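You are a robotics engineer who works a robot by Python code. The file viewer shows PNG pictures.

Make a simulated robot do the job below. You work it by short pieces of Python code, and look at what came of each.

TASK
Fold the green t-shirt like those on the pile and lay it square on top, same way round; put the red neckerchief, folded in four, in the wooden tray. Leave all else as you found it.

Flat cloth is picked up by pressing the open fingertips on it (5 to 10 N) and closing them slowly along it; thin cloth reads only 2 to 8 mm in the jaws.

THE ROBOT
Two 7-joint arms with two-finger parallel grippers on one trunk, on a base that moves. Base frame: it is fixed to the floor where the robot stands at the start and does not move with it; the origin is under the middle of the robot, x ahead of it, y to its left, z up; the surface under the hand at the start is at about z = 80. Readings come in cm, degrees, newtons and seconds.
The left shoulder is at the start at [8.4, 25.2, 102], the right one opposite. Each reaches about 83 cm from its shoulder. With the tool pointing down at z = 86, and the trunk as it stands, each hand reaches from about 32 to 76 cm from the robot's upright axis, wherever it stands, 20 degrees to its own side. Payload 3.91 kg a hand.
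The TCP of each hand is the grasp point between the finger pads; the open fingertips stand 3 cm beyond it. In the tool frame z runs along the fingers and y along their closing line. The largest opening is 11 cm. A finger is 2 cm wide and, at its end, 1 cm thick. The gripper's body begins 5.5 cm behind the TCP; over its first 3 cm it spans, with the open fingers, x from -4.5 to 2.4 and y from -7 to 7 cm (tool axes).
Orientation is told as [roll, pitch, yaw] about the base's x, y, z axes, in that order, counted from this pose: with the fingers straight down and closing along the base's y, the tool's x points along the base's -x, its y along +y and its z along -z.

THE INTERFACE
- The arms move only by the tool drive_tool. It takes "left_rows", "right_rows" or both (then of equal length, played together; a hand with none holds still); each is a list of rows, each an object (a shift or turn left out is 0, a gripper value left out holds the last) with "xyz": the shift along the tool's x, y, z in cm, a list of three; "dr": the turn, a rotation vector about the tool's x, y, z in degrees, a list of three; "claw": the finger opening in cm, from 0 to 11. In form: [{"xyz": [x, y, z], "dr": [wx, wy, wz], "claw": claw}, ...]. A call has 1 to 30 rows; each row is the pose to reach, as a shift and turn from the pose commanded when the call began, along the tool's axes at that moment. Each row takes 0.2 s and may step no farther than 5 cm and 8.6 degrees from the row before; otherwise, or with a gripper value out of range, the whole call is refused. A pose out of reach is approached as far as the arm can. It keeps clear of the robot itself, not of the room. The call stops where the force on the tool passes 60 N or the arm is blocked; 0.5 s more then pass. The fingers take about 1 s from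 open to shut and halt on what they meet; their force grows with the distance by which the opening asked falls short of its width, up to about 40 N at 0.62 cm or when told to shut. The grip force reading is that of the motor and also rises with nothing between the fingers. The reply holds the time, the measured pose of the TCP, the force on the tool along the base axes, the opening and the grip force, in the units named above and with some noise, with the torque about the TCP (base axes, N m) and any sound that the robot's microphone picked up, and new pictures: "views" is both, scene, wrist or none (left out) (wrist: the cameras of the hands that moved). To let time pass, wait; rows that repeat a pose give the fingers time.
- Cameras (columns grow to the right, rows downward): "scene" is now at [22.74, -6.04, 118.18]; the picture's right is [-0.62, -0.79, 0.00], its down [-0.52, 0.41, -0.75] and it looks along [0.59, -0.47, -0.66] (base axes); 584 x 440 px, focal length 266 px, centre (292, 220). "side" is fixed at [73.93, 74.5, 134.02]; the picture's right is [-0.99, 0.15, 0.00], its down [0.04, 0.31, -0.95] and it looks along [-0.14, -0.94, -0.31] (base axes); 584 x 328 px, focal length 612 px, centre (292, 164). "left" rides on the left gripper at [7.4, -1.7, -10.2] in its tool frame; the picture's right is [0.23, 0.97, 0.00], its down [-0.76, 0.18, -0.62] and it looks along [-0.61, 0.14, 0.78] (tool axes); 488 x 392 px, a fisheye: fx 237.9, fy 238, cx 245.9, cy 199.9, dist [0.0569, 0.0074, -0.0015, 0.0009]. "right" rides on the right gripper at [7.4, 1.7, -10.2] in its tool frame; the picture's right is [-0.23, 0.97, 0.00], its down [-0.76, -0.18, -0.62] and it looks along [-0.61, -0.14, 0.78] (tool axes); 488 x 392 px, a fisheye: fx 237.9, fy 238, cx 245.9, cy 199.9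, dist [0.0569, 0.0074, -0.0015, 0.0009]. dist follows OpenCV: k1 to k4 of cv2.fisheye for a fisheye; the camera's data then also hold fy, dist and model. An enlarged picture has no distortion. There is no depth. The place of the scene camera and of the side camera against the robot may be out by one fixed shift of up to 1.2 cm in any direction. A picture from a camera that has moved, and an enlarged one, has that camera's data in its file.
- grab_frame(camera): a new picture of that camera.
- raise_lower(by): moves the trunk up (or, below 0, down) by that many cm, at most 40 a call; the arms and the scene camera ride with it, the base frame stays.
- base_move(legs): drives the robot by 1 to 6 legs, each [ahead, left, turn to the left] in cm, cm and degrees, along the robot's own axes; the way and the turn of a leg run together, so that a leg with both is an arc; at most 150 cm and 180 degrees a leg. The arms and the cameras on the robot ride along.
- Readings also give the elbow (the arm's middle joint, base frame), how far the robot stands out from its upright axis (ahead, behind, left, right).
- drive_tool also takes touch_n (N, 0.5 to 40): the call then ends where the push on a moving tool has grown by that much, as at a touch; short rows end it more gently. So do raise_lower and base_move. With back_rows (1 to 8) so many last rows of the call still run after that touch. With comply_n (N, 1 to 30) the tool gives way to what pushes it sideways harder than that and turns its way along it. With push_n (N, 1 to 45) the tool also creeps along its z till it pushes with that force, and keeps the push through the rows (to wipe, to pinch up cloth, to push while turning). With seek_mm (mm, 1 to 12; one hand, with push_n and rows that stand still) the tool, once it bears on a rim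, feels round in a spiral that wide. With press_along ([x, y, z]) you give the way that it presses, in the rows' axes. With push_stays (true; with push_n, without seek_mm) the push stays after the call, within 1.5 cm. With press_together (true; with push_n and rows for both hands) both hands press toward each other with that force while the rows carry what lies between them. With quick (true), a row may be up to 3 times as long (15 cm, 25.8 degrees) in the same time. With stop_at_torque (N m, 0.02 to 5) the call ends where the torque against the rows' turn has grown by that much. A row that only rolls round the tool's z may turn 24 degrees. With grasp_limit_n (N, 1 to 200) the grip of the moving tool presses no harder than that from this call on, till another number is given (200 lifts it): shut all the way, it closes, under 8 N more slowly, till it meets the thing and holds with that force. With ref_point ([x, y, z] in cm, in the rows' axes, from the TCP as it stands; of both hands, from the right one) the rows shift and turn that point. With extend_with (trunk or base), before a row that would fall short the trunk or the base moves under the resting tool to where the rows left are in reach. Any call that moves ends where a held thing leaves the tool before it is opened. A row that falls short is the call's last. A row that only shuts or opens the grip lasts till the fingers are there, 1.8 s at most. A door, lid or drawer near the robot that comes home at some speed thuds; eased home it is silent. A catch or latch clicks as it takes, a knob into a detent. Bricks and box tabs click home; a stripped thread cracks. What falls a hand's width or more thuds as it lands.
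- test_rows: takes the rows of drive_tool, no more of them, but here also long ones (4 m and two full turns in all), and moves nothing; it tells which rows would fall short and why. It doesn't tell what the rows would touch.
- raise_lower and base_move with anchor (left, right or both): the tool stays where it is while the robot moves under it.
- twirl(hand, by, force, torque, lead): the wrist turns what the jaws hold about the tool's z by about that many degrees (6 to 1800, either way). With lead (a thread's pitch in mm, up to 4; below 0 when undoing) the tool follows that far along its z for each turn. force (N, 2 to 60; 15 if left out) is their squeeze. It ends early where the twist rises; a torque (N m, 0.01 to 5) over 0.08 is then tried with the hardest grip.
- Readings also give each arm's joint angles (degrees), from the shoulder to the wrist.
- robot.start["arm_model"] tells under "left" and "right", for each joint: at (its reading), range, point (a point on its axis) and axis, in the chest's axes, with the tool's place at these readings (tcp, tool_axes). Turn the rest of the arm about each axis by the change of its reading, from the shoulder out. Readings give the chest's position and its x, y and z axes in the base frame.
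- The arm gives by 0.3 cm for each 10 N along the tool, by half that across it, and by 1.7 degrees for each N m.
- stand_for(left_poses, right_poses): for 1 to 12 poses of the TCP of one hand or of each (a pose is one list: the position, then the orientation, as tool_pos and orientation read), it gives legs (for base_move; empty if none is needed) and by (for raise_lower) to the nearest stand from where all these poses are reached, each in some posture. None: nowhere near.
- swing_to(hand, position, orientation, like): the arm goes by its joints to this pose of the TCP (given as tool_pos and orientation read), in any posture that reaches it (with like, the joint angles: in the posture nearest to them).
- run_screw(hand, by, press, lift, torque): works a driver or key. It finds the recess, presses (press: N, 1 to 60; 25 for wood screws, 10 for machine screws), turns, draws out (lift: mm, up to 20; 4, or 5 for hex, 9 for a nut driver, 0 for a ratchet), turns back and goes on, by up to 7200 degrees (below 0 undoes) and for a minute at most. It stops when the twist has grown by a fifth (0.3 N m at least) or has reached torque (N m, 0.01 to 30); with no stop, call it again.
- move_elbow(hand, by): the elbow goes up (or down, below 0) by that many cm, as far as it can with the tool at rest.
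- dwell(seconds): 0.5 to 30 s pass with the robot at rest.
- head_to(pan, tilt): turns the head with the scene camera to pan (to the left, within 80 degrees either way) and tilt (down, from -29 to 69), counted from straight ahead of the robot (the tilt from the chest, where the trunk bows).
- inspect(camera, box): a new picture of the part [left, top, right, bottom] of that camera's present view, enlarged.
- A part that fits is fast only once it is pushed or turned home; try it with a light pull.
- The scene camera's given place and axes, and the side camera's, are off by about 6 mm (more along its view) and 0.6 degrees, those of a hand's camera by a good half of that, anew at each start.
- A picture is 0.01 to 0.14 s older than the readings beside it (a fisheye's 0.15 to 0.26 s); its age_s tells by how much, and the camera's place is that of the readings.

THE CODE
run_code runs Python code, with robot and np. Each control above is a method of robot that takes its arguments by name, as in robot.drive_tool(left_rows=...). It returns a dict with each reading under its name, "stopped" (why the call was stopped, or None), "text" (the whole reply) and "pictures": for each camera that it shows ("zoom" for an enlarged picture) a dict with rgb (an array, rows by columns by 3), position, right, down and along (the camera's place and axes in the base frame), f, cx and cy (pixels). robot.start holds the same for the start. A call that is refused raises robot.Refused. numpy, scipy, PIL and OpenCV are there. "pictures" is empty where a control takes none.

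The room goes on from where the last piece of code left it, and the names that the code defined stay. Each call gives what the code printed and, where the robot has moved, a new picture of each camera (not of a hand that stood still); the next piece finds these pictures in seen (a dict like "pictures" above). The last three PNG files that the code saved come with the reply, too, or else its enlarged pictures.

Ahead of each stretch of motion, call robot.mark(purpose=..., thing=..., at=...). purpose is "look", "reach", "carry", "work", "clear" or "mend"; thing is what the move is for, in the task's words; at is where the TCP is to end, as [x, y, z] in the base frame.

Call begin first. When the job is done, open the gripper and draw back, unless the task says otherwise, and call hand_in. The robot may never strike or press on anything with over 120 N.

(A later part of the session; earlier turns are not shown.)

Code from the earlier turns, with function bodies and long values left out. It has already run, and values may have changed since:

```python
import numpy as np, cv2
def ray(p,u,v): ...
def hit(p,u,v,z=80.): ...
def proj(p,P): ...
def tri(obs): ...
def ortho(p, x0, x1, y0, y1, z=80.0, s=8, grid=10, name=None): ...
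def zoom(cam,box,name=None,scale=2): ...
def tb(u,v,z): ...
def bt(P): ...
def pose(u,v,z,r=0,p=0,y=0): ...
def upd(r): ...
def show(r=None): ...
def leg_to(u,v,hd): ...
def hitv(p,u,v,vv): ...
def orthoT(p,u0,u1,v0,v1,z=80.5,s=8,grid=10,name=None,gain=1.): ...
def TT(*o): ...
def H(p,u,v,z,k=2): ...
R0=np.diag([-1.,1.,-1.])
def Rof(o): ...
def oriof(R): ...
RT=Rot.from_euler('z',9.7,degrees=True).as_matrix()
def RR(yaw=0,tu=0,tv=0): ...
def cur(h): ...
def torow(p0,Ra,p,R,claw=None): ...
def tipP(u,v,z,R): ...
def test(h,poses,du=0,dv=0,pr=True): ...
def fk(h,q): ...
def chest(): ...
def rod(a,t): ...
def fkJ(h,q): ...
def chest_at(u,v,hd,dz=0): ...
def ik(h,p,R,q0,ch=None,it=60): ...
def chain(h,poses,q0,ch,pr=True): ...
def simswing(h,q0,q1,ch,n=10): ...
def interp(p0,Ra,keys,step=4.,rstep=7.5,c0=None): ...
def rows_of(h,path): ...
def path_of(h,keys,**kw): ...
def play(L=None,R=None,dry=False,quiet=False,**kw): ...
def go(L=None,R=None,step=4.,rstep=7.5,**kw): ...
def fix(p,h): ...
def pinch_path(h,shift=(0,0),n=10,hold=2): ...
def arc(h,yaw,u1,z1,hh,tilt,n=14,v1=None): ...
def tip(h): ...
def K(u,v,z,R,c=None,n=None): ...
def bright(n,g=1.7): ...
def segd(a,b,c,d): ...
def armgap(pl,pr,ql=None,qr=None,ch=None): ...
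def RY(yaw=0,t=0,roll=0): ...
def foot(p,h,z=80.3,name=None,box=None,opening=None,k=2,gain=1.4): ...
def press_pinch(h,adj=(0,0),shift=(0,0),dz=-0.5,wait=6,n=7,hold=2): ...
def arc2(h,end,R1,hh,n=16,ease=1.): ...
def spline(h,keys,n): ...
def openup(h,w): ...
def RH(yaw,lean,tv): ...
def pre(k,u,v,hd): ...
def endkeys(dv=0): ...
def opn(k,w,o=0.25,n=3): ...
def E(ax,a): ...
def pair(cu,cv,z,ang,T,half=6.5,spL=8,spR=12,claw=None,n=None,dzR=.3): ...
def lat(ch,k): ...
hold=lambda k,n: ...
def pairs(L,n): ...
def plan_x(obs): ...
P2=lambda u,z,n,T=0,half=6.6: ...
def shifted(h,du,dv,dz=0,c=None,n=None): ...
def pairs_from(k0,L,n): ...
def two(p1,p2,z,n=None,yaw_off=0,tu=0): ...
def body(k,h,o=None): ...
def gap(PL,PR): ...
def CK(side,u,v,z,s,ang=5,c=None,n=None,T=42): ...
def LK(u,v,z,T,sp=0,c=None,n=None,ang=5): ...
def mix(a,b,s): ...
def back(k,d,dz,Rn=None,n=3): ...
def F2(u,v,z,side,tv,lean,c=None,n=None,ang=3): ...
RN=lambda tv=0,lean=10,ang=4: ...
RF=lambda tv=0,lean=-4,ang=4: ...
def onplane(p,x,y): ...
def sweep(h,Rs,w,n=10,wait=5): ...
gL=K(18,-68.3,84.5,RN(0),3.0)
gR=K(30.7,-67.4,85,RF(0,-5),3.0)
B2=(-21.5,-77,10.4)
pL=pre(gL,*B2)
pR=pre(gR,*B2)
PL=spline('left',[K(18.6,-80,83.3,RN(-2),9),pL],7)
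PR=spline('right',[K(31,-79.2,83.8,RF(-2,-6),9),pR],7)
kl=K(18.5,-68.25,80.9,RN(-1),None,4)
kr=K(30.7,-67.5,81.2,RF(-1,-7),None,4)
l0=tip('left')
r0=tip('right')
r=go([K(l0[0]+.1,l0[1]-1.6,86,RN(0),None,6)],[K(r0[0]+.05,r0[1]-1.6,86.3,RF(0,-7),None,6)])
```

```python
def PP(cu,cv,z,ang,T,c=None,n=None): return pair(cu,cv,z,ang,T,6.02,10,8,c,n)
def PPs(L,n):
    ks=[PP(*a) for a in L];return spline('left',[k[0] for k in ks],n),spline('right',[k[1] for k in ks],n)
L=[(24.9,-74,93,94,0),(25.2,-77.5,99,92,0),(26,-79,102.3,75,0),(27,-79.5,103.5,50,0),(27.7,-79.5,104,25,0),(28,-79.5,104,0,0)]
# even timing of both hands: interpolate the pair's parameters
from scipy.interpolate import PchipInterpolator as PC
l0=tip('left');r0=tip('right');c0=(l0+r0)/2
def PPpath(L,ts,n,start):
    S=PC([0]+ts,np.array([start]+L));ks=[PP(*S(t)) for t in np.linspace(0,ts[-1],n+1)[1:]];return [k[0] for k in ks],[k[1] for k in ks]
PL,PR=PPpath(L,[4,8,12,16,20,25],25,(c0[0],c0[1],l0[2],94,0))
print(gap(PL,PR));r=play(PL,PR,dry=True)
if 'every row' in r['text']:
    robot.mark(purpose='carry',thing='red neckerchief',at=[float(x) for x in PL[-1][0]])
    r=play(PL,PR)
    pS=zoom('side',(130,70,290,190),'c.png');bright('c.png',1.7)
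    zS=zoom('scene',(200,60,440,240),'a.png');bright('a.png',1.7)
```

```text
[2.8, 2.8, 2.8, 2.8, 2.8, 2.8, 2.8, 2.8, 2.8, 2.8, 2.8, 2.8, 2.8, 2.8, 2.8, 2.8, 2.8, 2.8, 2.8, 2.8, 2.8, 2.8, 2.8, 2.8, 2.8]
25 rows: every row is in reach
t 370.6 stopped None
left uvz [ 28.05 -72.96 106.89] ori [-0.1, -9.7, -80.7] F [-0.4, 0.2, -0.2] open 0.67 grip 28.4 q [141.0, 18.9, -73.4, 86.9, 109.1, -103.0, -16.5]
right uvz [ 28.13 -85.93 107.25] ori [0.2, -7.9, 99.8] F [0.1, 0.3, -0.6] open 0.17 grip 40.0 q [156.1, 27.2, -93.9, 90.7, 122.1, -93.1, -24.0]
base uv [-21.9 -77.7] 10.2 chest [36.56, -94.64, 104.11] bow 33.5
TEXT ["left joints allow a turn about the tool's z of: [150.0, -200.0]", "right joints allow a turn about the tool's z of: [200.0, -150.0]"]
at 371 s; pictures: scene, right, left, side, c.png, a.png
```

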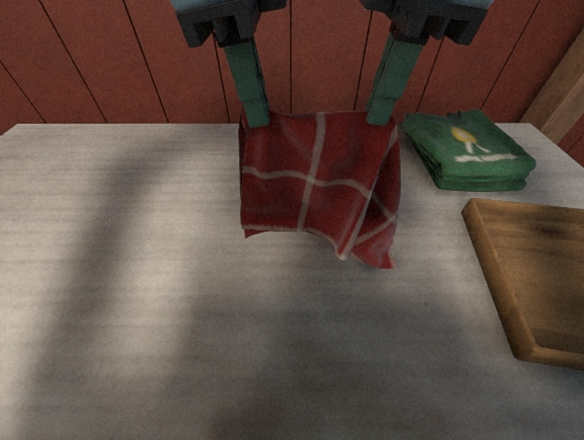

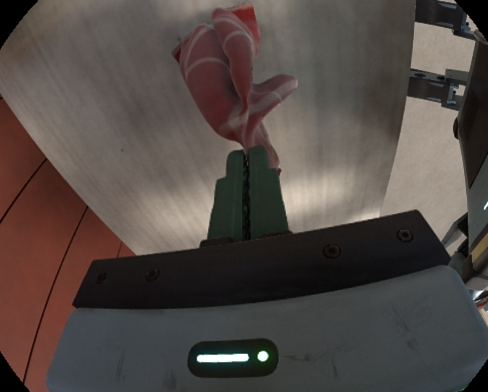

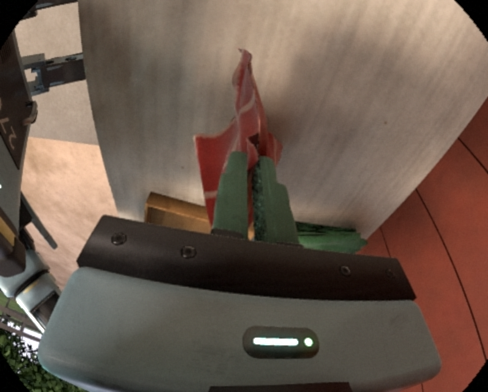

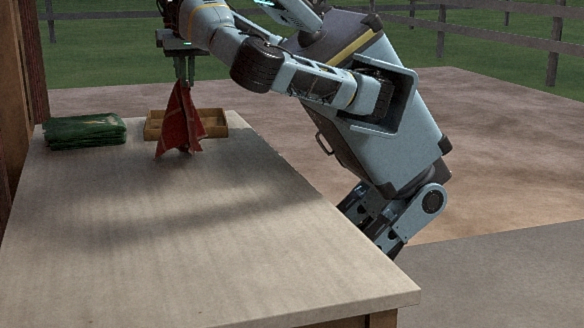

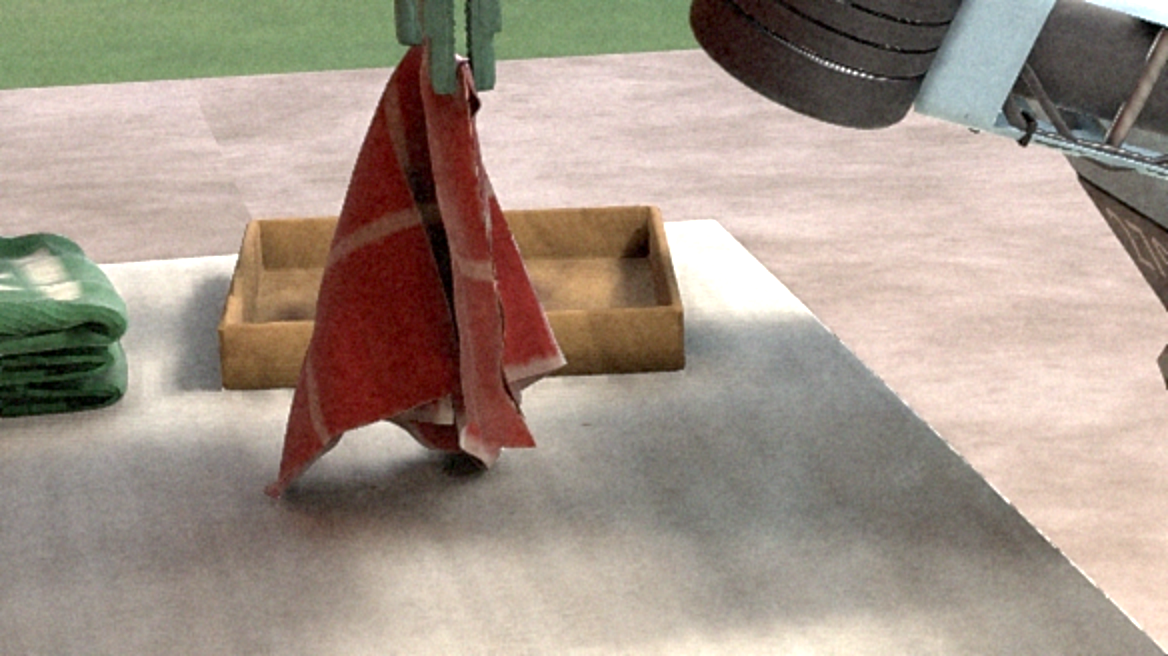

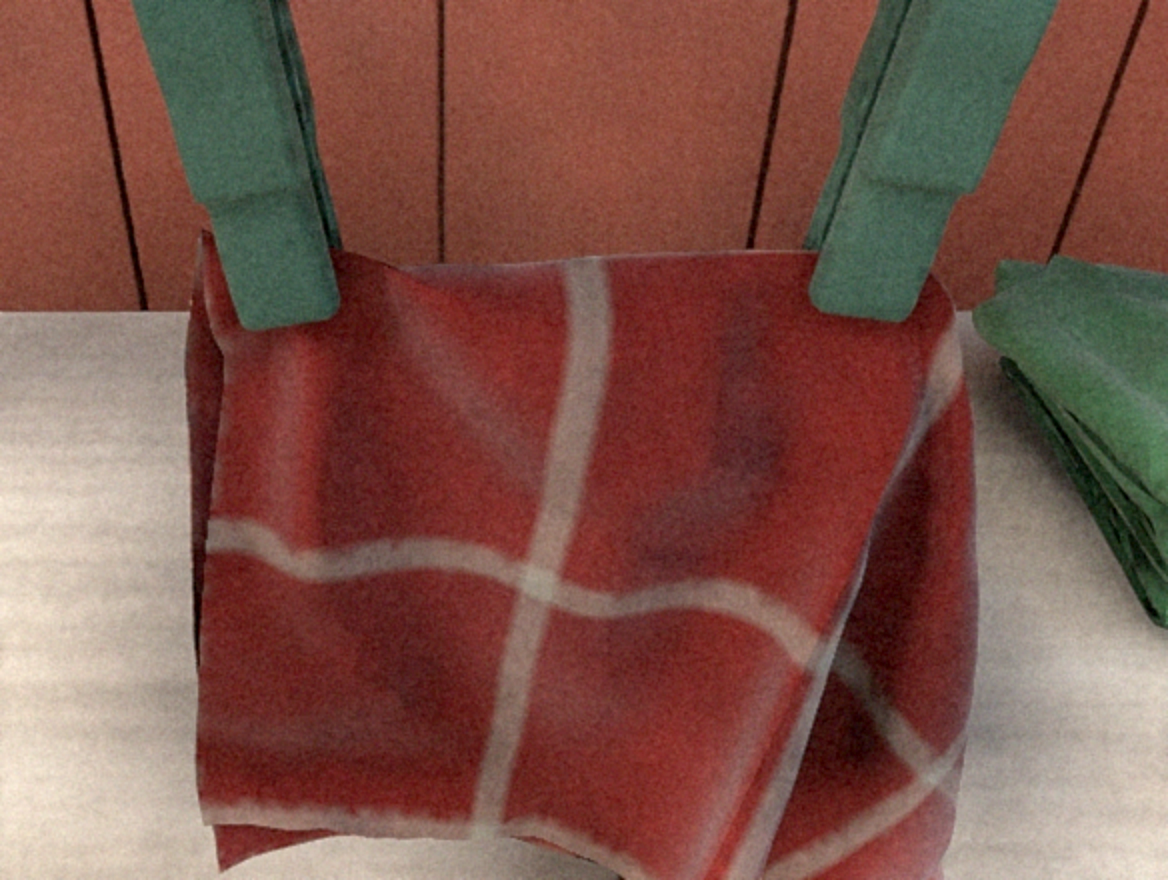

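```python
show()
zS=zoom('scene',(200,95,440,285),'a.png');bright('a.png',1.9)
zr=fix(zoom('right',(140,0,350,200),'b.png'),'right');bright('b.png',1.8)
zl=fix(zoom('left',(150,30,350,230),'c.png'),'left');bright('c.png',1.5)
```

```text
t 370.6 stopped None
left uvz [ 28.05 -72.96 106.89] ori [-0.1, -9.7, -80.7] F [-0.4, 0.2, -0.2] open 0.67 grip 28.4 q [141.0, 18.9, -73.4, 86.9, 109.1, -103.0, -16.5]
right uvz [ 28.13 -85.93 107.25] ori [0.2, -7.9, 99.8] F [0.1, 0.3, -0.6] open 0.17 grip 40.0 q [156.1, 27.2, -93.9, 90.7, 122.1, -93.1, -24.0]
base uv [-21.9 -77.7] 10.2 chest [36.56, -94.64, 104.11] bow 33.5
at 371 s; pictures: a.png, b.png, c.png
```

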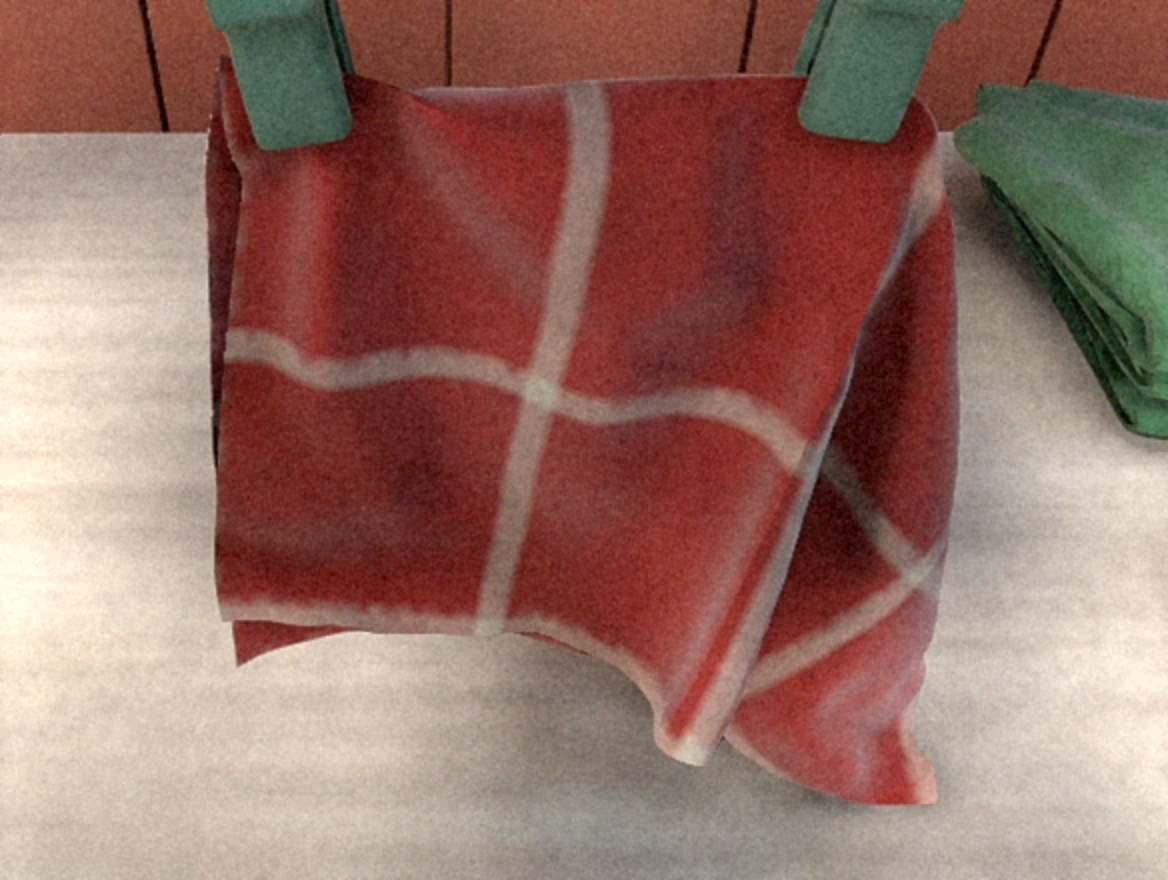

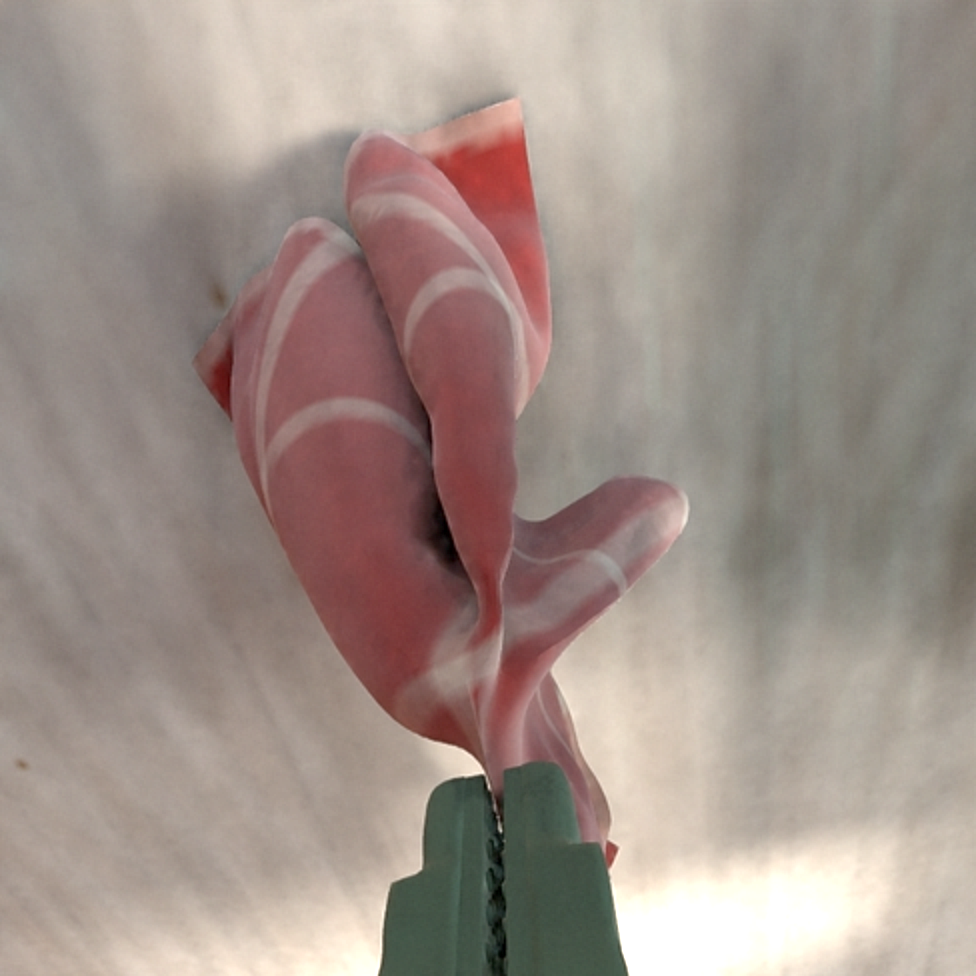

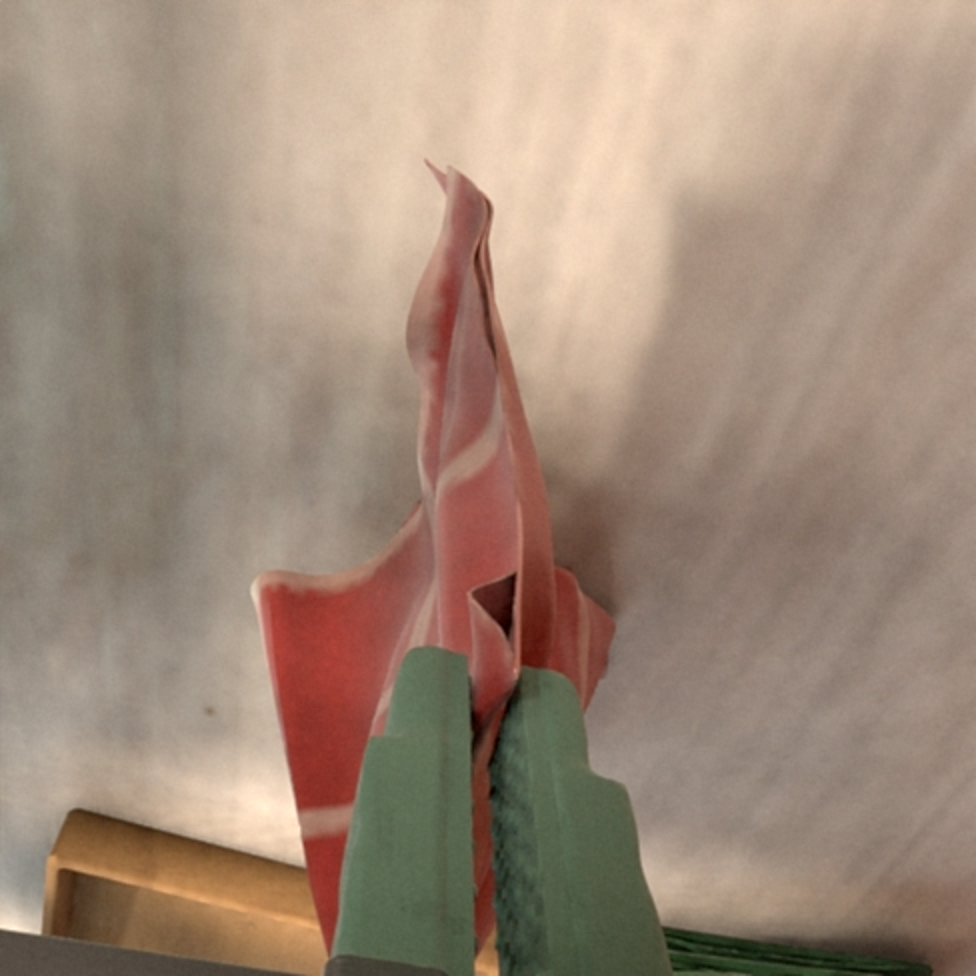

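```python
L=[(26,-79,100.5,0,3),(22,-78.5,95.5,0,6),(17,-78,89,0,8),(13,-78,83,0,8)]
PL,PR=PPpath(L,[3,6,10,14],14,(28,-79.5,104,0,0))
oL=opn(PL[-1],2.2,.6,3);oR=opn(PR[-1],2.0,.2,3)
r=play(PL,PR,dry=True)
if 'every row' in r['text']:
    robot.mark(purpose='mend',thing='red neckerchief',at=[float(x) for x in PL[-1][0]])
    r=play(PL,PR)
    zS=zoom('scene',(190,170,440,360),'a.png');bright('a.png',1.9)
    pS=zoom('side',(140,130,280,209),'c.png');bright('c.png',1.7)
```

```text
14 rows: every row is in reach
t 374.5 stopped None
left uvz [ 12.51 -71.64  85.92] ori [8.2, -10.0, -81.4] F [-0.1, 0.3, 0.1] open 0.67 grip 28.8 q [124.1, 29.0, -86.5, 138.2, 81.7, -85.4, 18.4]
right uvz [ 12.53 -84.41  86.3 ] ori [-7.8, -7.8, 100.9] F [0.0, 0.1, -0.2] open 0.17 grip 39.9 q [143.2, 30.3, -102.9, 139.6, 88.2, -70.6, 19.3]
base uv [-21.9 -77.7] 10.2 chest [36.57, -94.64, 104.03] bow 33.5
TEXT ["left joints allow a turn about the tool's z of: [190.0, -160.0]", "right joints allow a turn about the tool's z of: [150.0, -190.0]"]
at 375 s; pictures: scene, right, left, side, a.png, c.png
```

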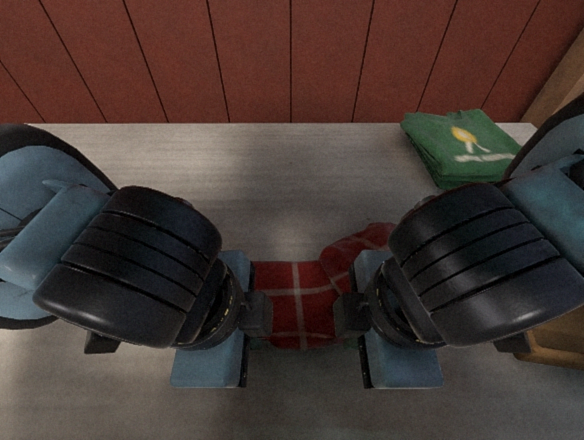

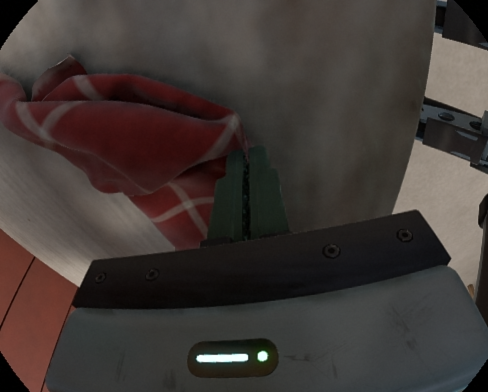

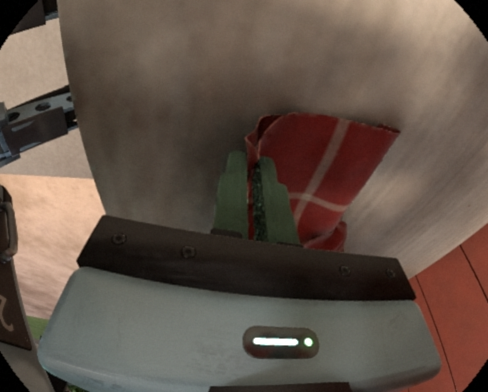

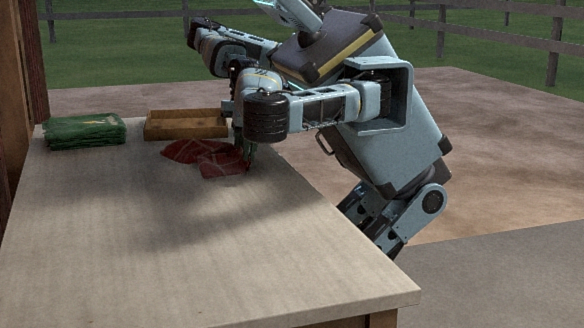

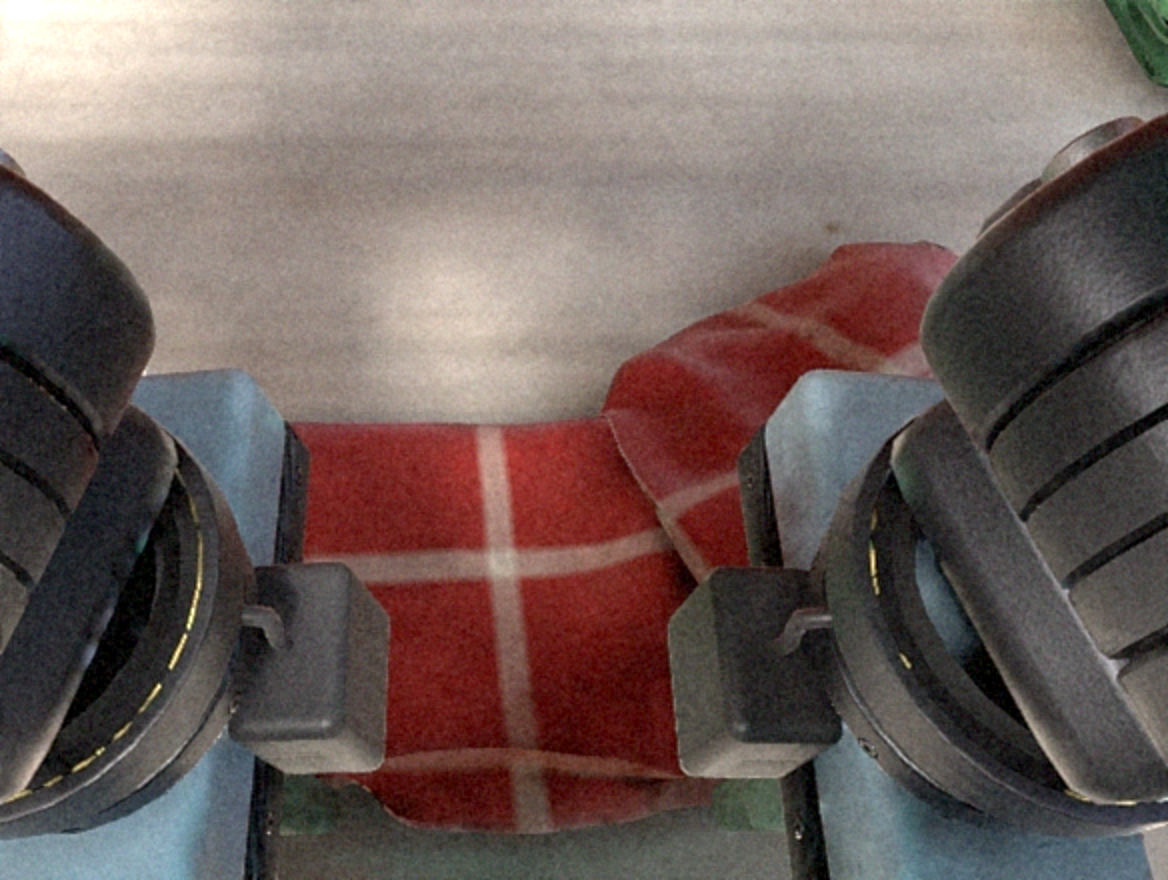

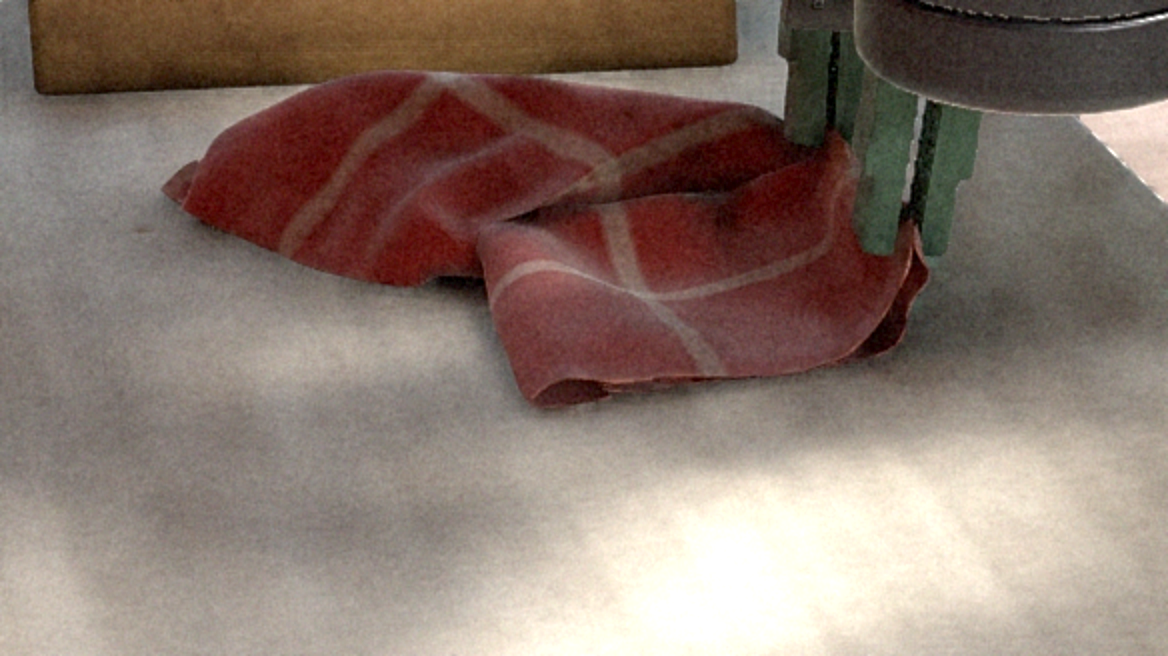

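```python
import inspect
show()
print(tip('left'),tip('right'))
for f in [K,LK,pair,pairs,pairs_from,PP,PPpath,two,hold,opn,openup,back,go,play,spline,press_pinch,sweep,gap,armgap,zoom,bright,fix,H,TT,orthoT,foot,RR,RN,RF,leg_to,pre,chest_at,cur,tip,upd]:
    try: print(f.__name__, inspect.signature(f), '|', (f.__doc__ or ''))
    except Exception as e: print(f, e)
zoom('scene',[200,100,560,380],'s.png')
zoom('side',[200,60,400,200],'sd.png')
```

```text
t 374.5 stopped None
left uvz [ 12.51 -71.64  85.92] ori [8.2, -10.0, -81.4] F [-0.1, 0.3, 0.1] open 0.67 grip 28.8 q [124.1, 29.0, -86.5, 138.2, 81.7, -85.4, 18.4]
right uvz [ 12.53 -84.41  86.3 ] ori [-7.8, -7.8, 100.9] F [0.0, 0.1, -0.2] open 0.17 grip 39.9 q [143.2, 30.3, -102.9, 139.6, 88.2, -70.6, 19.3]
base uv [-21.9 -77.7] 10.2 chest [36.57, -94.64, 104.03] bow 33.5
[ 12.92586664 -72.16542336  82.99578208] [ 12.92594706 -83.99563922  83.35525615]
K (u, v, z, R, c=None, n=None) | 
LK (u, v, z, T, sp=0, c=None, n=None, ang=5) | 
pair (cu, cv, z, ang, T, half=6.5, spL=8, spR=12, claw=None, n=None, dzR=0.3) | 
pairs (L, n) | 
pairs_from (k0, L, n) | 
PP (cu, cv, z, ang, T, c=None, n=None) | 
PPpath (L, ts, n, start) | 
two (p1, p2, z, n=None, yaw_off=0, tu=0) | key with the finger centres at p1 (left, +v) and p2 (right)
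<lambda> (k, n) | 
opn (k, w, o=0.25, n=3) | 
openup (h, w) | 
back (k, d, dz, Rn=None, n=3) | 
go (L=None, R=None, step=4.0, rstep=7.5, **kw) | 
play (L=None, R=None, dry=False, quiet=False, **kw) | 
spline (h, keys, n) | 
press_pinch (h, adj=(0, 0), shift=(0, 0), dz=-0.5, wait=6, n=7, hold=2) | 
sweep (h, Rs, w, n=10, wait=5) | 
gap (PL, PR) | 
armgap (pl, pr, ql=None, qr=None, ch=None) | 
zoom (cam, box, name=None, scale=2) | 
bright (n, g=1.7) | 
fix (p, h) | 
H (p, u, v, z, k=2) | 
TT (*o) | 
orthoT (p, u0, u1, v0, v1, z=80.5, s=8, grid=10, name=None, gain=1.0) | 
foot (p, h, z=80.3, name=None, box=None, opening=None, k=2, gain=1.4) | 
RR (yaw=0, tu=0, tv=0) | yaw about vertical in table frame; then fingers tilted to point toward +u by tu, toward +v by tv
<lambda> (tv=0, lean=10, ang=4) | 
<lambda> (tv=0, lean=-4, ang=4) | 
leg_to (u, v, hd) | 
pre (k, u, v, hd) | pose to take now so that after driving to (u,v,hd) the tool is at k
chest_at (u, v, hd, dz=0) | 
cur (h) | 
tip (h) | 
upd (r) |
at 375 s; pictures: s.png, sd.png
```

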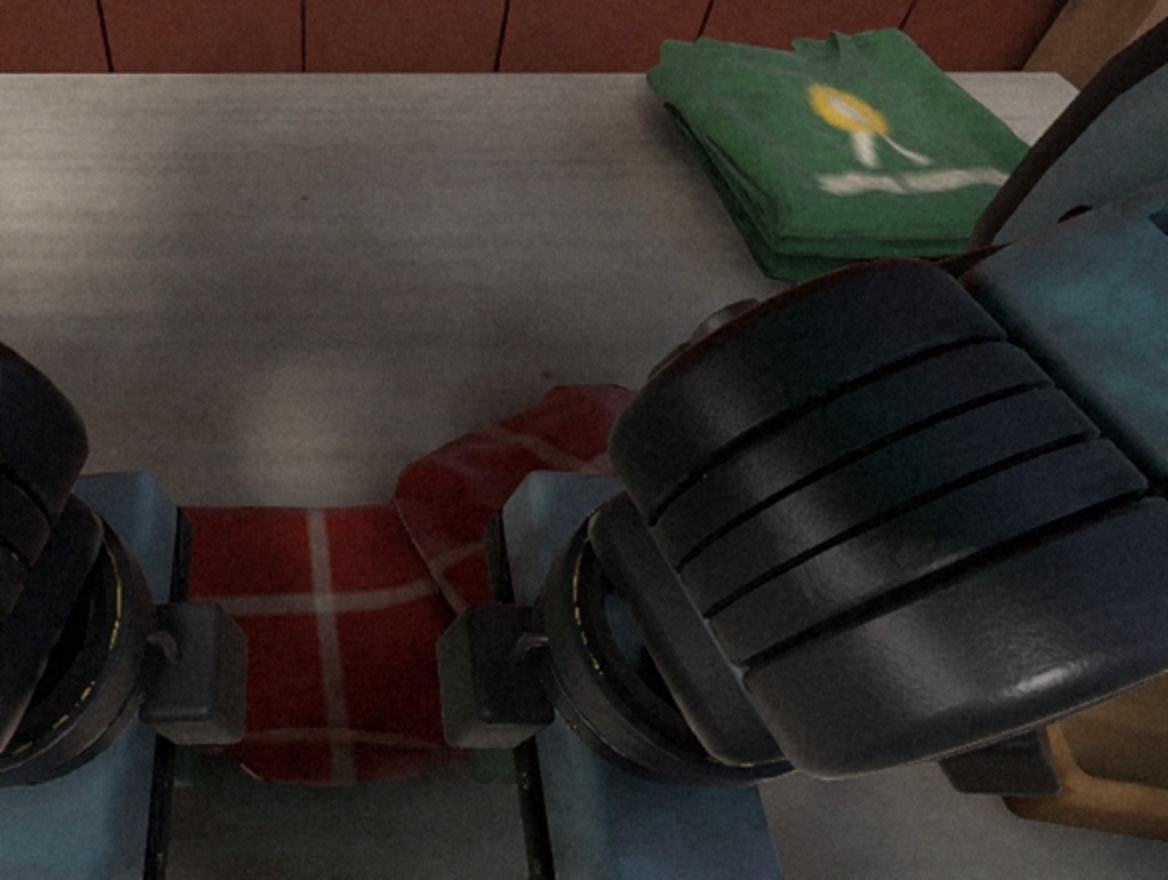

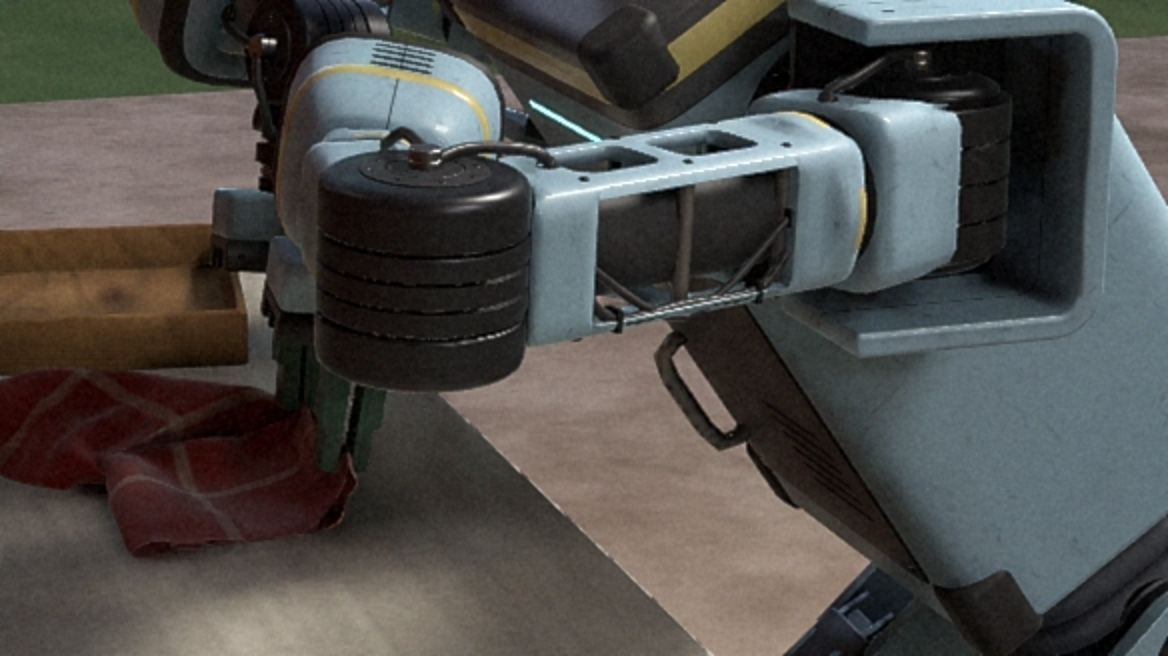

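```python
from PIL import Image
pl=robot.grab_frame(camera='left')['pictures']['left']; pr=robot.grab_frame(camera='right')['pictures']['right']
im=np.hstack([pl['rgb'],pr['rgb']]).astype(float)
Image.fromarray(np.clip(im*1.6,0,255).astype(np.uint8)).resize((1464,588),Image.LANCZOS).save('w.png')
print(K(10,-70,90,RR(0,0,0),3,2))
```

```text
(array([ 59.95129126, -83.21434904,  93.        ]), array([[-0.98570347, -0.16848938,  0.        ],
       [-0.16848938,  0.98570347,  0.        ],
       [ 0.        ,  0.        , -1.        ]]), 3, 2)
at 375 s; pictures: w.png
```

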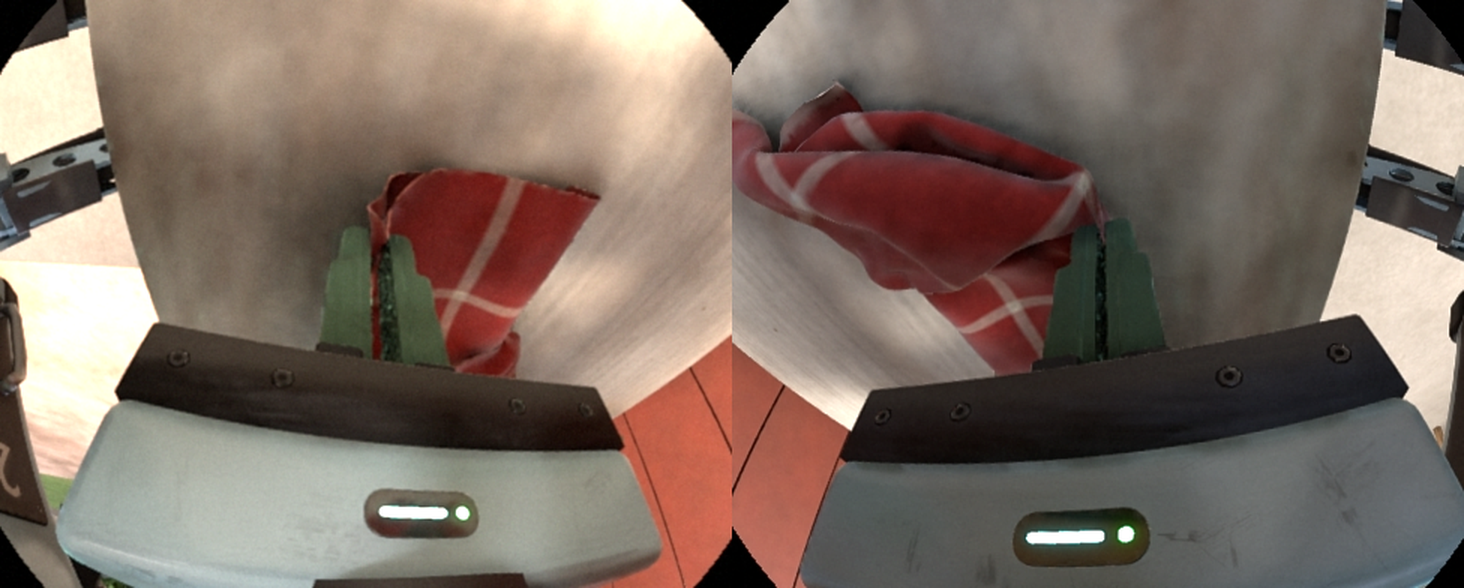

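```python
p1=zoom('left',[310,85,430,180],'a.png',scale=2);bright('a.png',1.8)
p2=zoom('right',[0,30,170,170],'b.png',scale=2);bright('b.png',1.9)
p3=zoom('side',[175,115,275,165],'c.png',scale=2);bright('c.png',2.2)
```

```text
at 375 s; pictures: a.png, b.png, c.png
```

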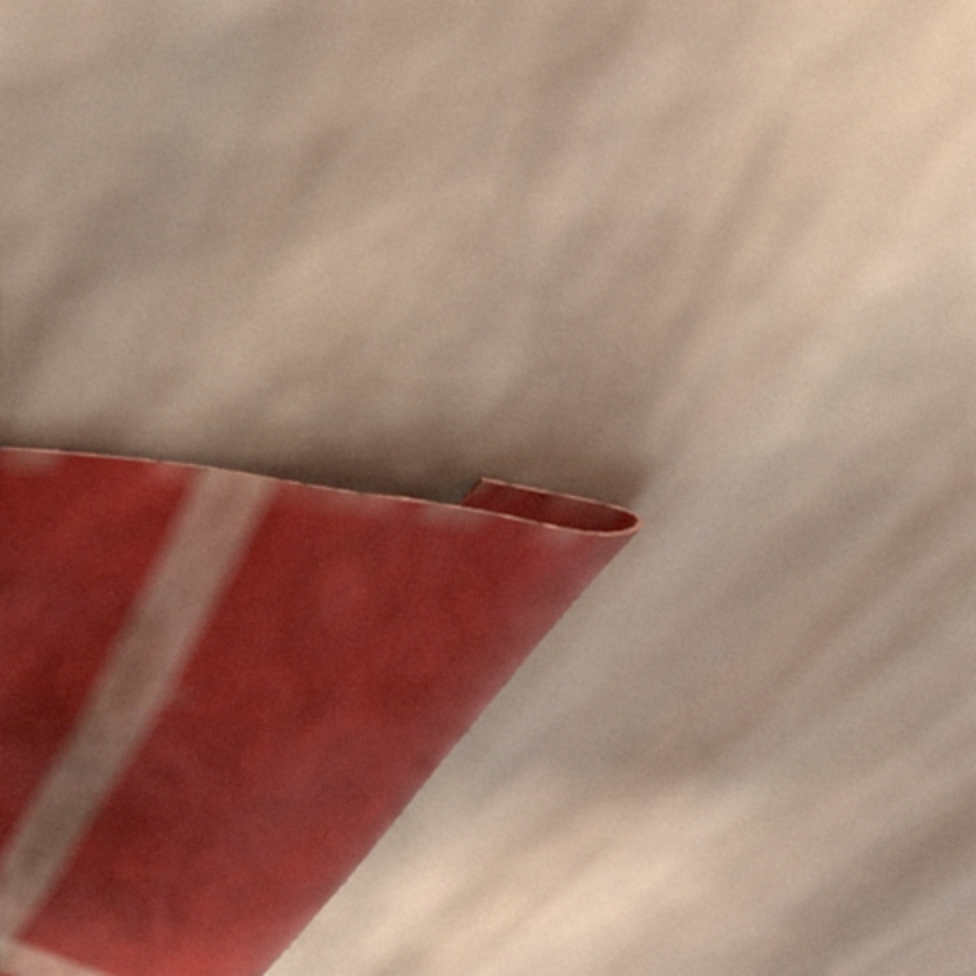

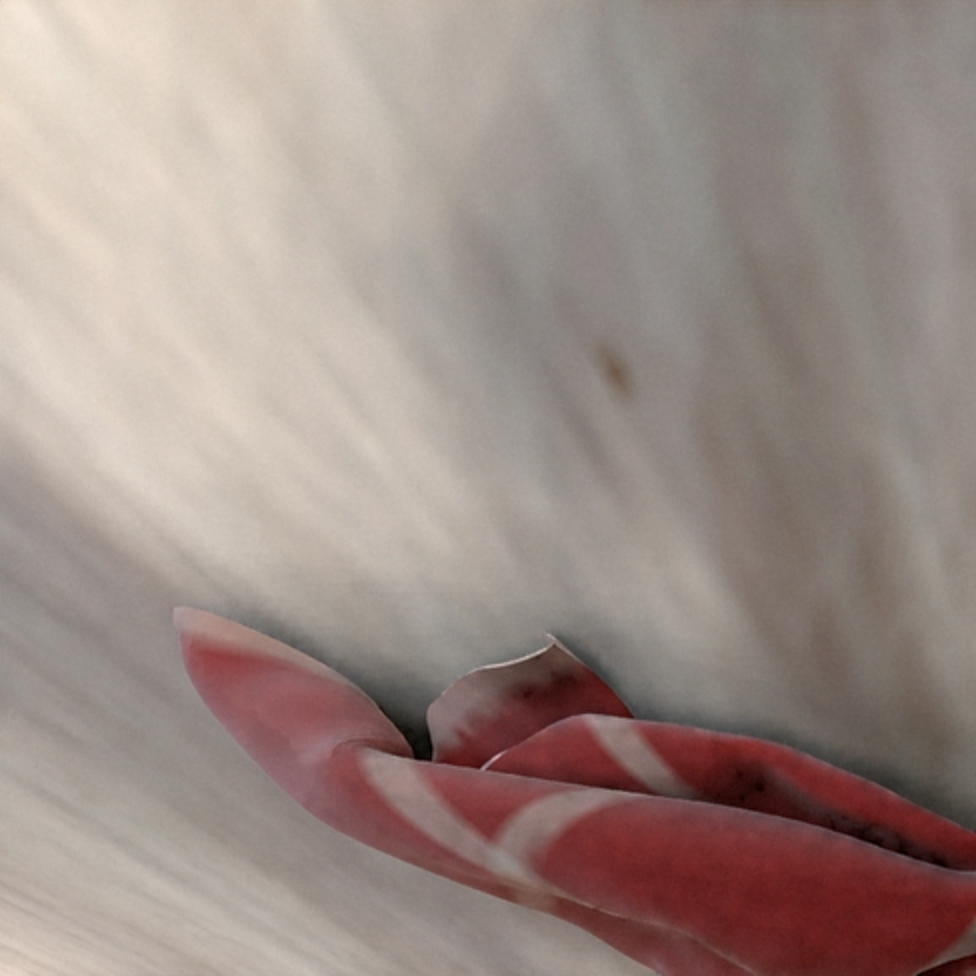

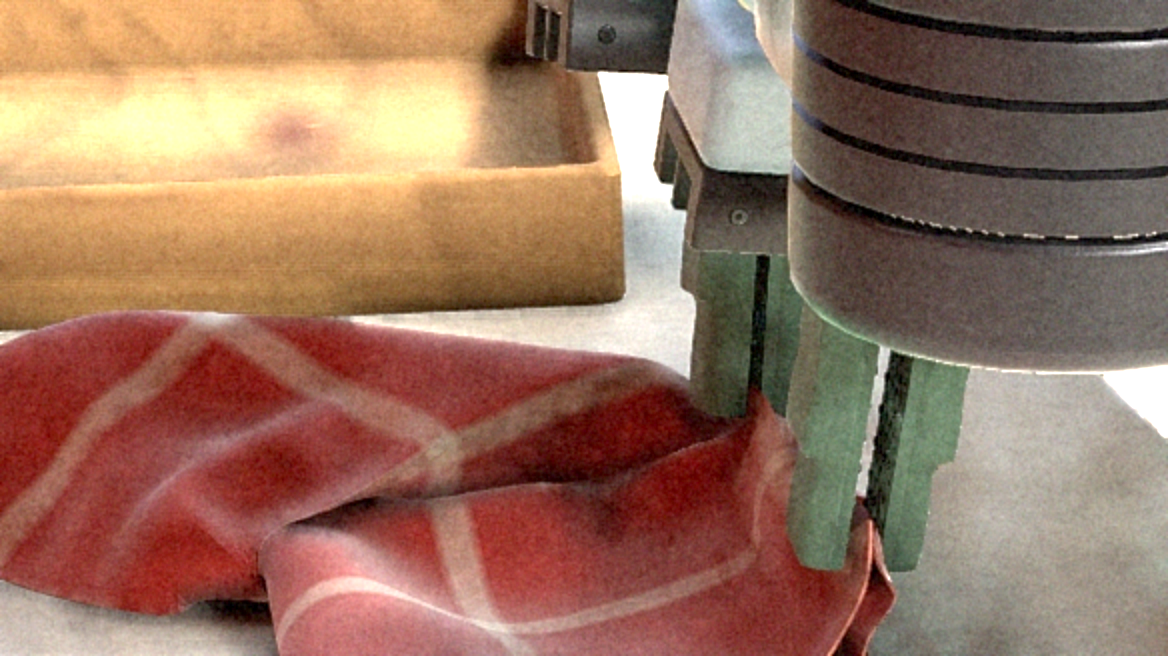

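```python
pL,RL=cur('left');pR,Rr=cur('right')
RLv=RT@E('x',-4)@E('z',-90)@R0; RRv=RT@E('x',4)@E('z',90)@R0
oL=(pL,RL,3.3,3);oR=(pR,Rr,3.3,3)
tl,tr=tip('left'),tip('right')
kL=[K(tl[0]+.3,tl[1],86,RL,3.3),K(18,-71.8,88,RLv,3.3),K(24.5,-71.3,86.5,RLv,3.3)]
kR=[K(tr[0]+.3,tr[1],86.6,Rr,3.3),K(19,-87,90,RRv,3.3),K(33,-93,89,RRv,3.3)]
PL=[(pL,RL,c) for c in (1.5,2.5,3.3)]+[(a,b,3.3) for a,b,c in spline('left',kL,9)]
PR=[(pR,Rr,c) for c in (1.2,2.3,3.3)]+[(a,b,3.3) for a,b,c in spline('right',kR,9)]
print(gap(PL,PR));r=play(PL,PR,dry=True)
if 'every row' in r['text']:
    robot.mark(purpose='mend',thing='red neckerchief',at=[float(x) for x in PL[-1][0]])
    play(PL,PR)
    pl=robot.grab_frame(camera='left')['pictures']['left']; pr=robot.grab_frame(camera='right')['pictures']['right']
    foot(fix(pl,'left'),'left',80.5,'a.png',gain=1.7);foot(fix(pr,'right'),'right',81,'b.png',gain=1.7)
    zoom('side',[150,110,280,185],'c.png');bright('c.png',2)
```

```text
[2.6, 2.6, 2.6, 2.8, 3.1, 3.9, 4.7, 5.5, 6.8, 8.3, 9.8, 11.4]
12 rows: every row is in reach
t 378.5 stopped None
left uvz [ 24.57 -71.03  89.48] ori [-0.2, -4.3, -80.4] F [-0.5, 0.1, 0.1] open 3.28 grip 0.1 q [127.2, 26.1, -84.2, 108.3, 95.6, -91.6, -8.1]
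right uvz [ 32.97 -93.23  92.11] ori [-0.3, -4.0, 99.8] F [0.1, 0.3, -0.4] open 3.28 grip 0.1 q [141.7, 36.1, -100.7, 96.0, 105.9, -84.8, -31.2]
base uv [-22.  -77.7] 10.2 chest [36.54, -94.65, 104.15] bow 33.4
TEXT ["left joints allow a turn about the tool's z of: [160.0, -180.0]", "right joints allow a turn about the tool's z of: [220.0, -140.0]"]
at 378 s; pictures: scene, right, left, side, a.png, b.png, c.png
```

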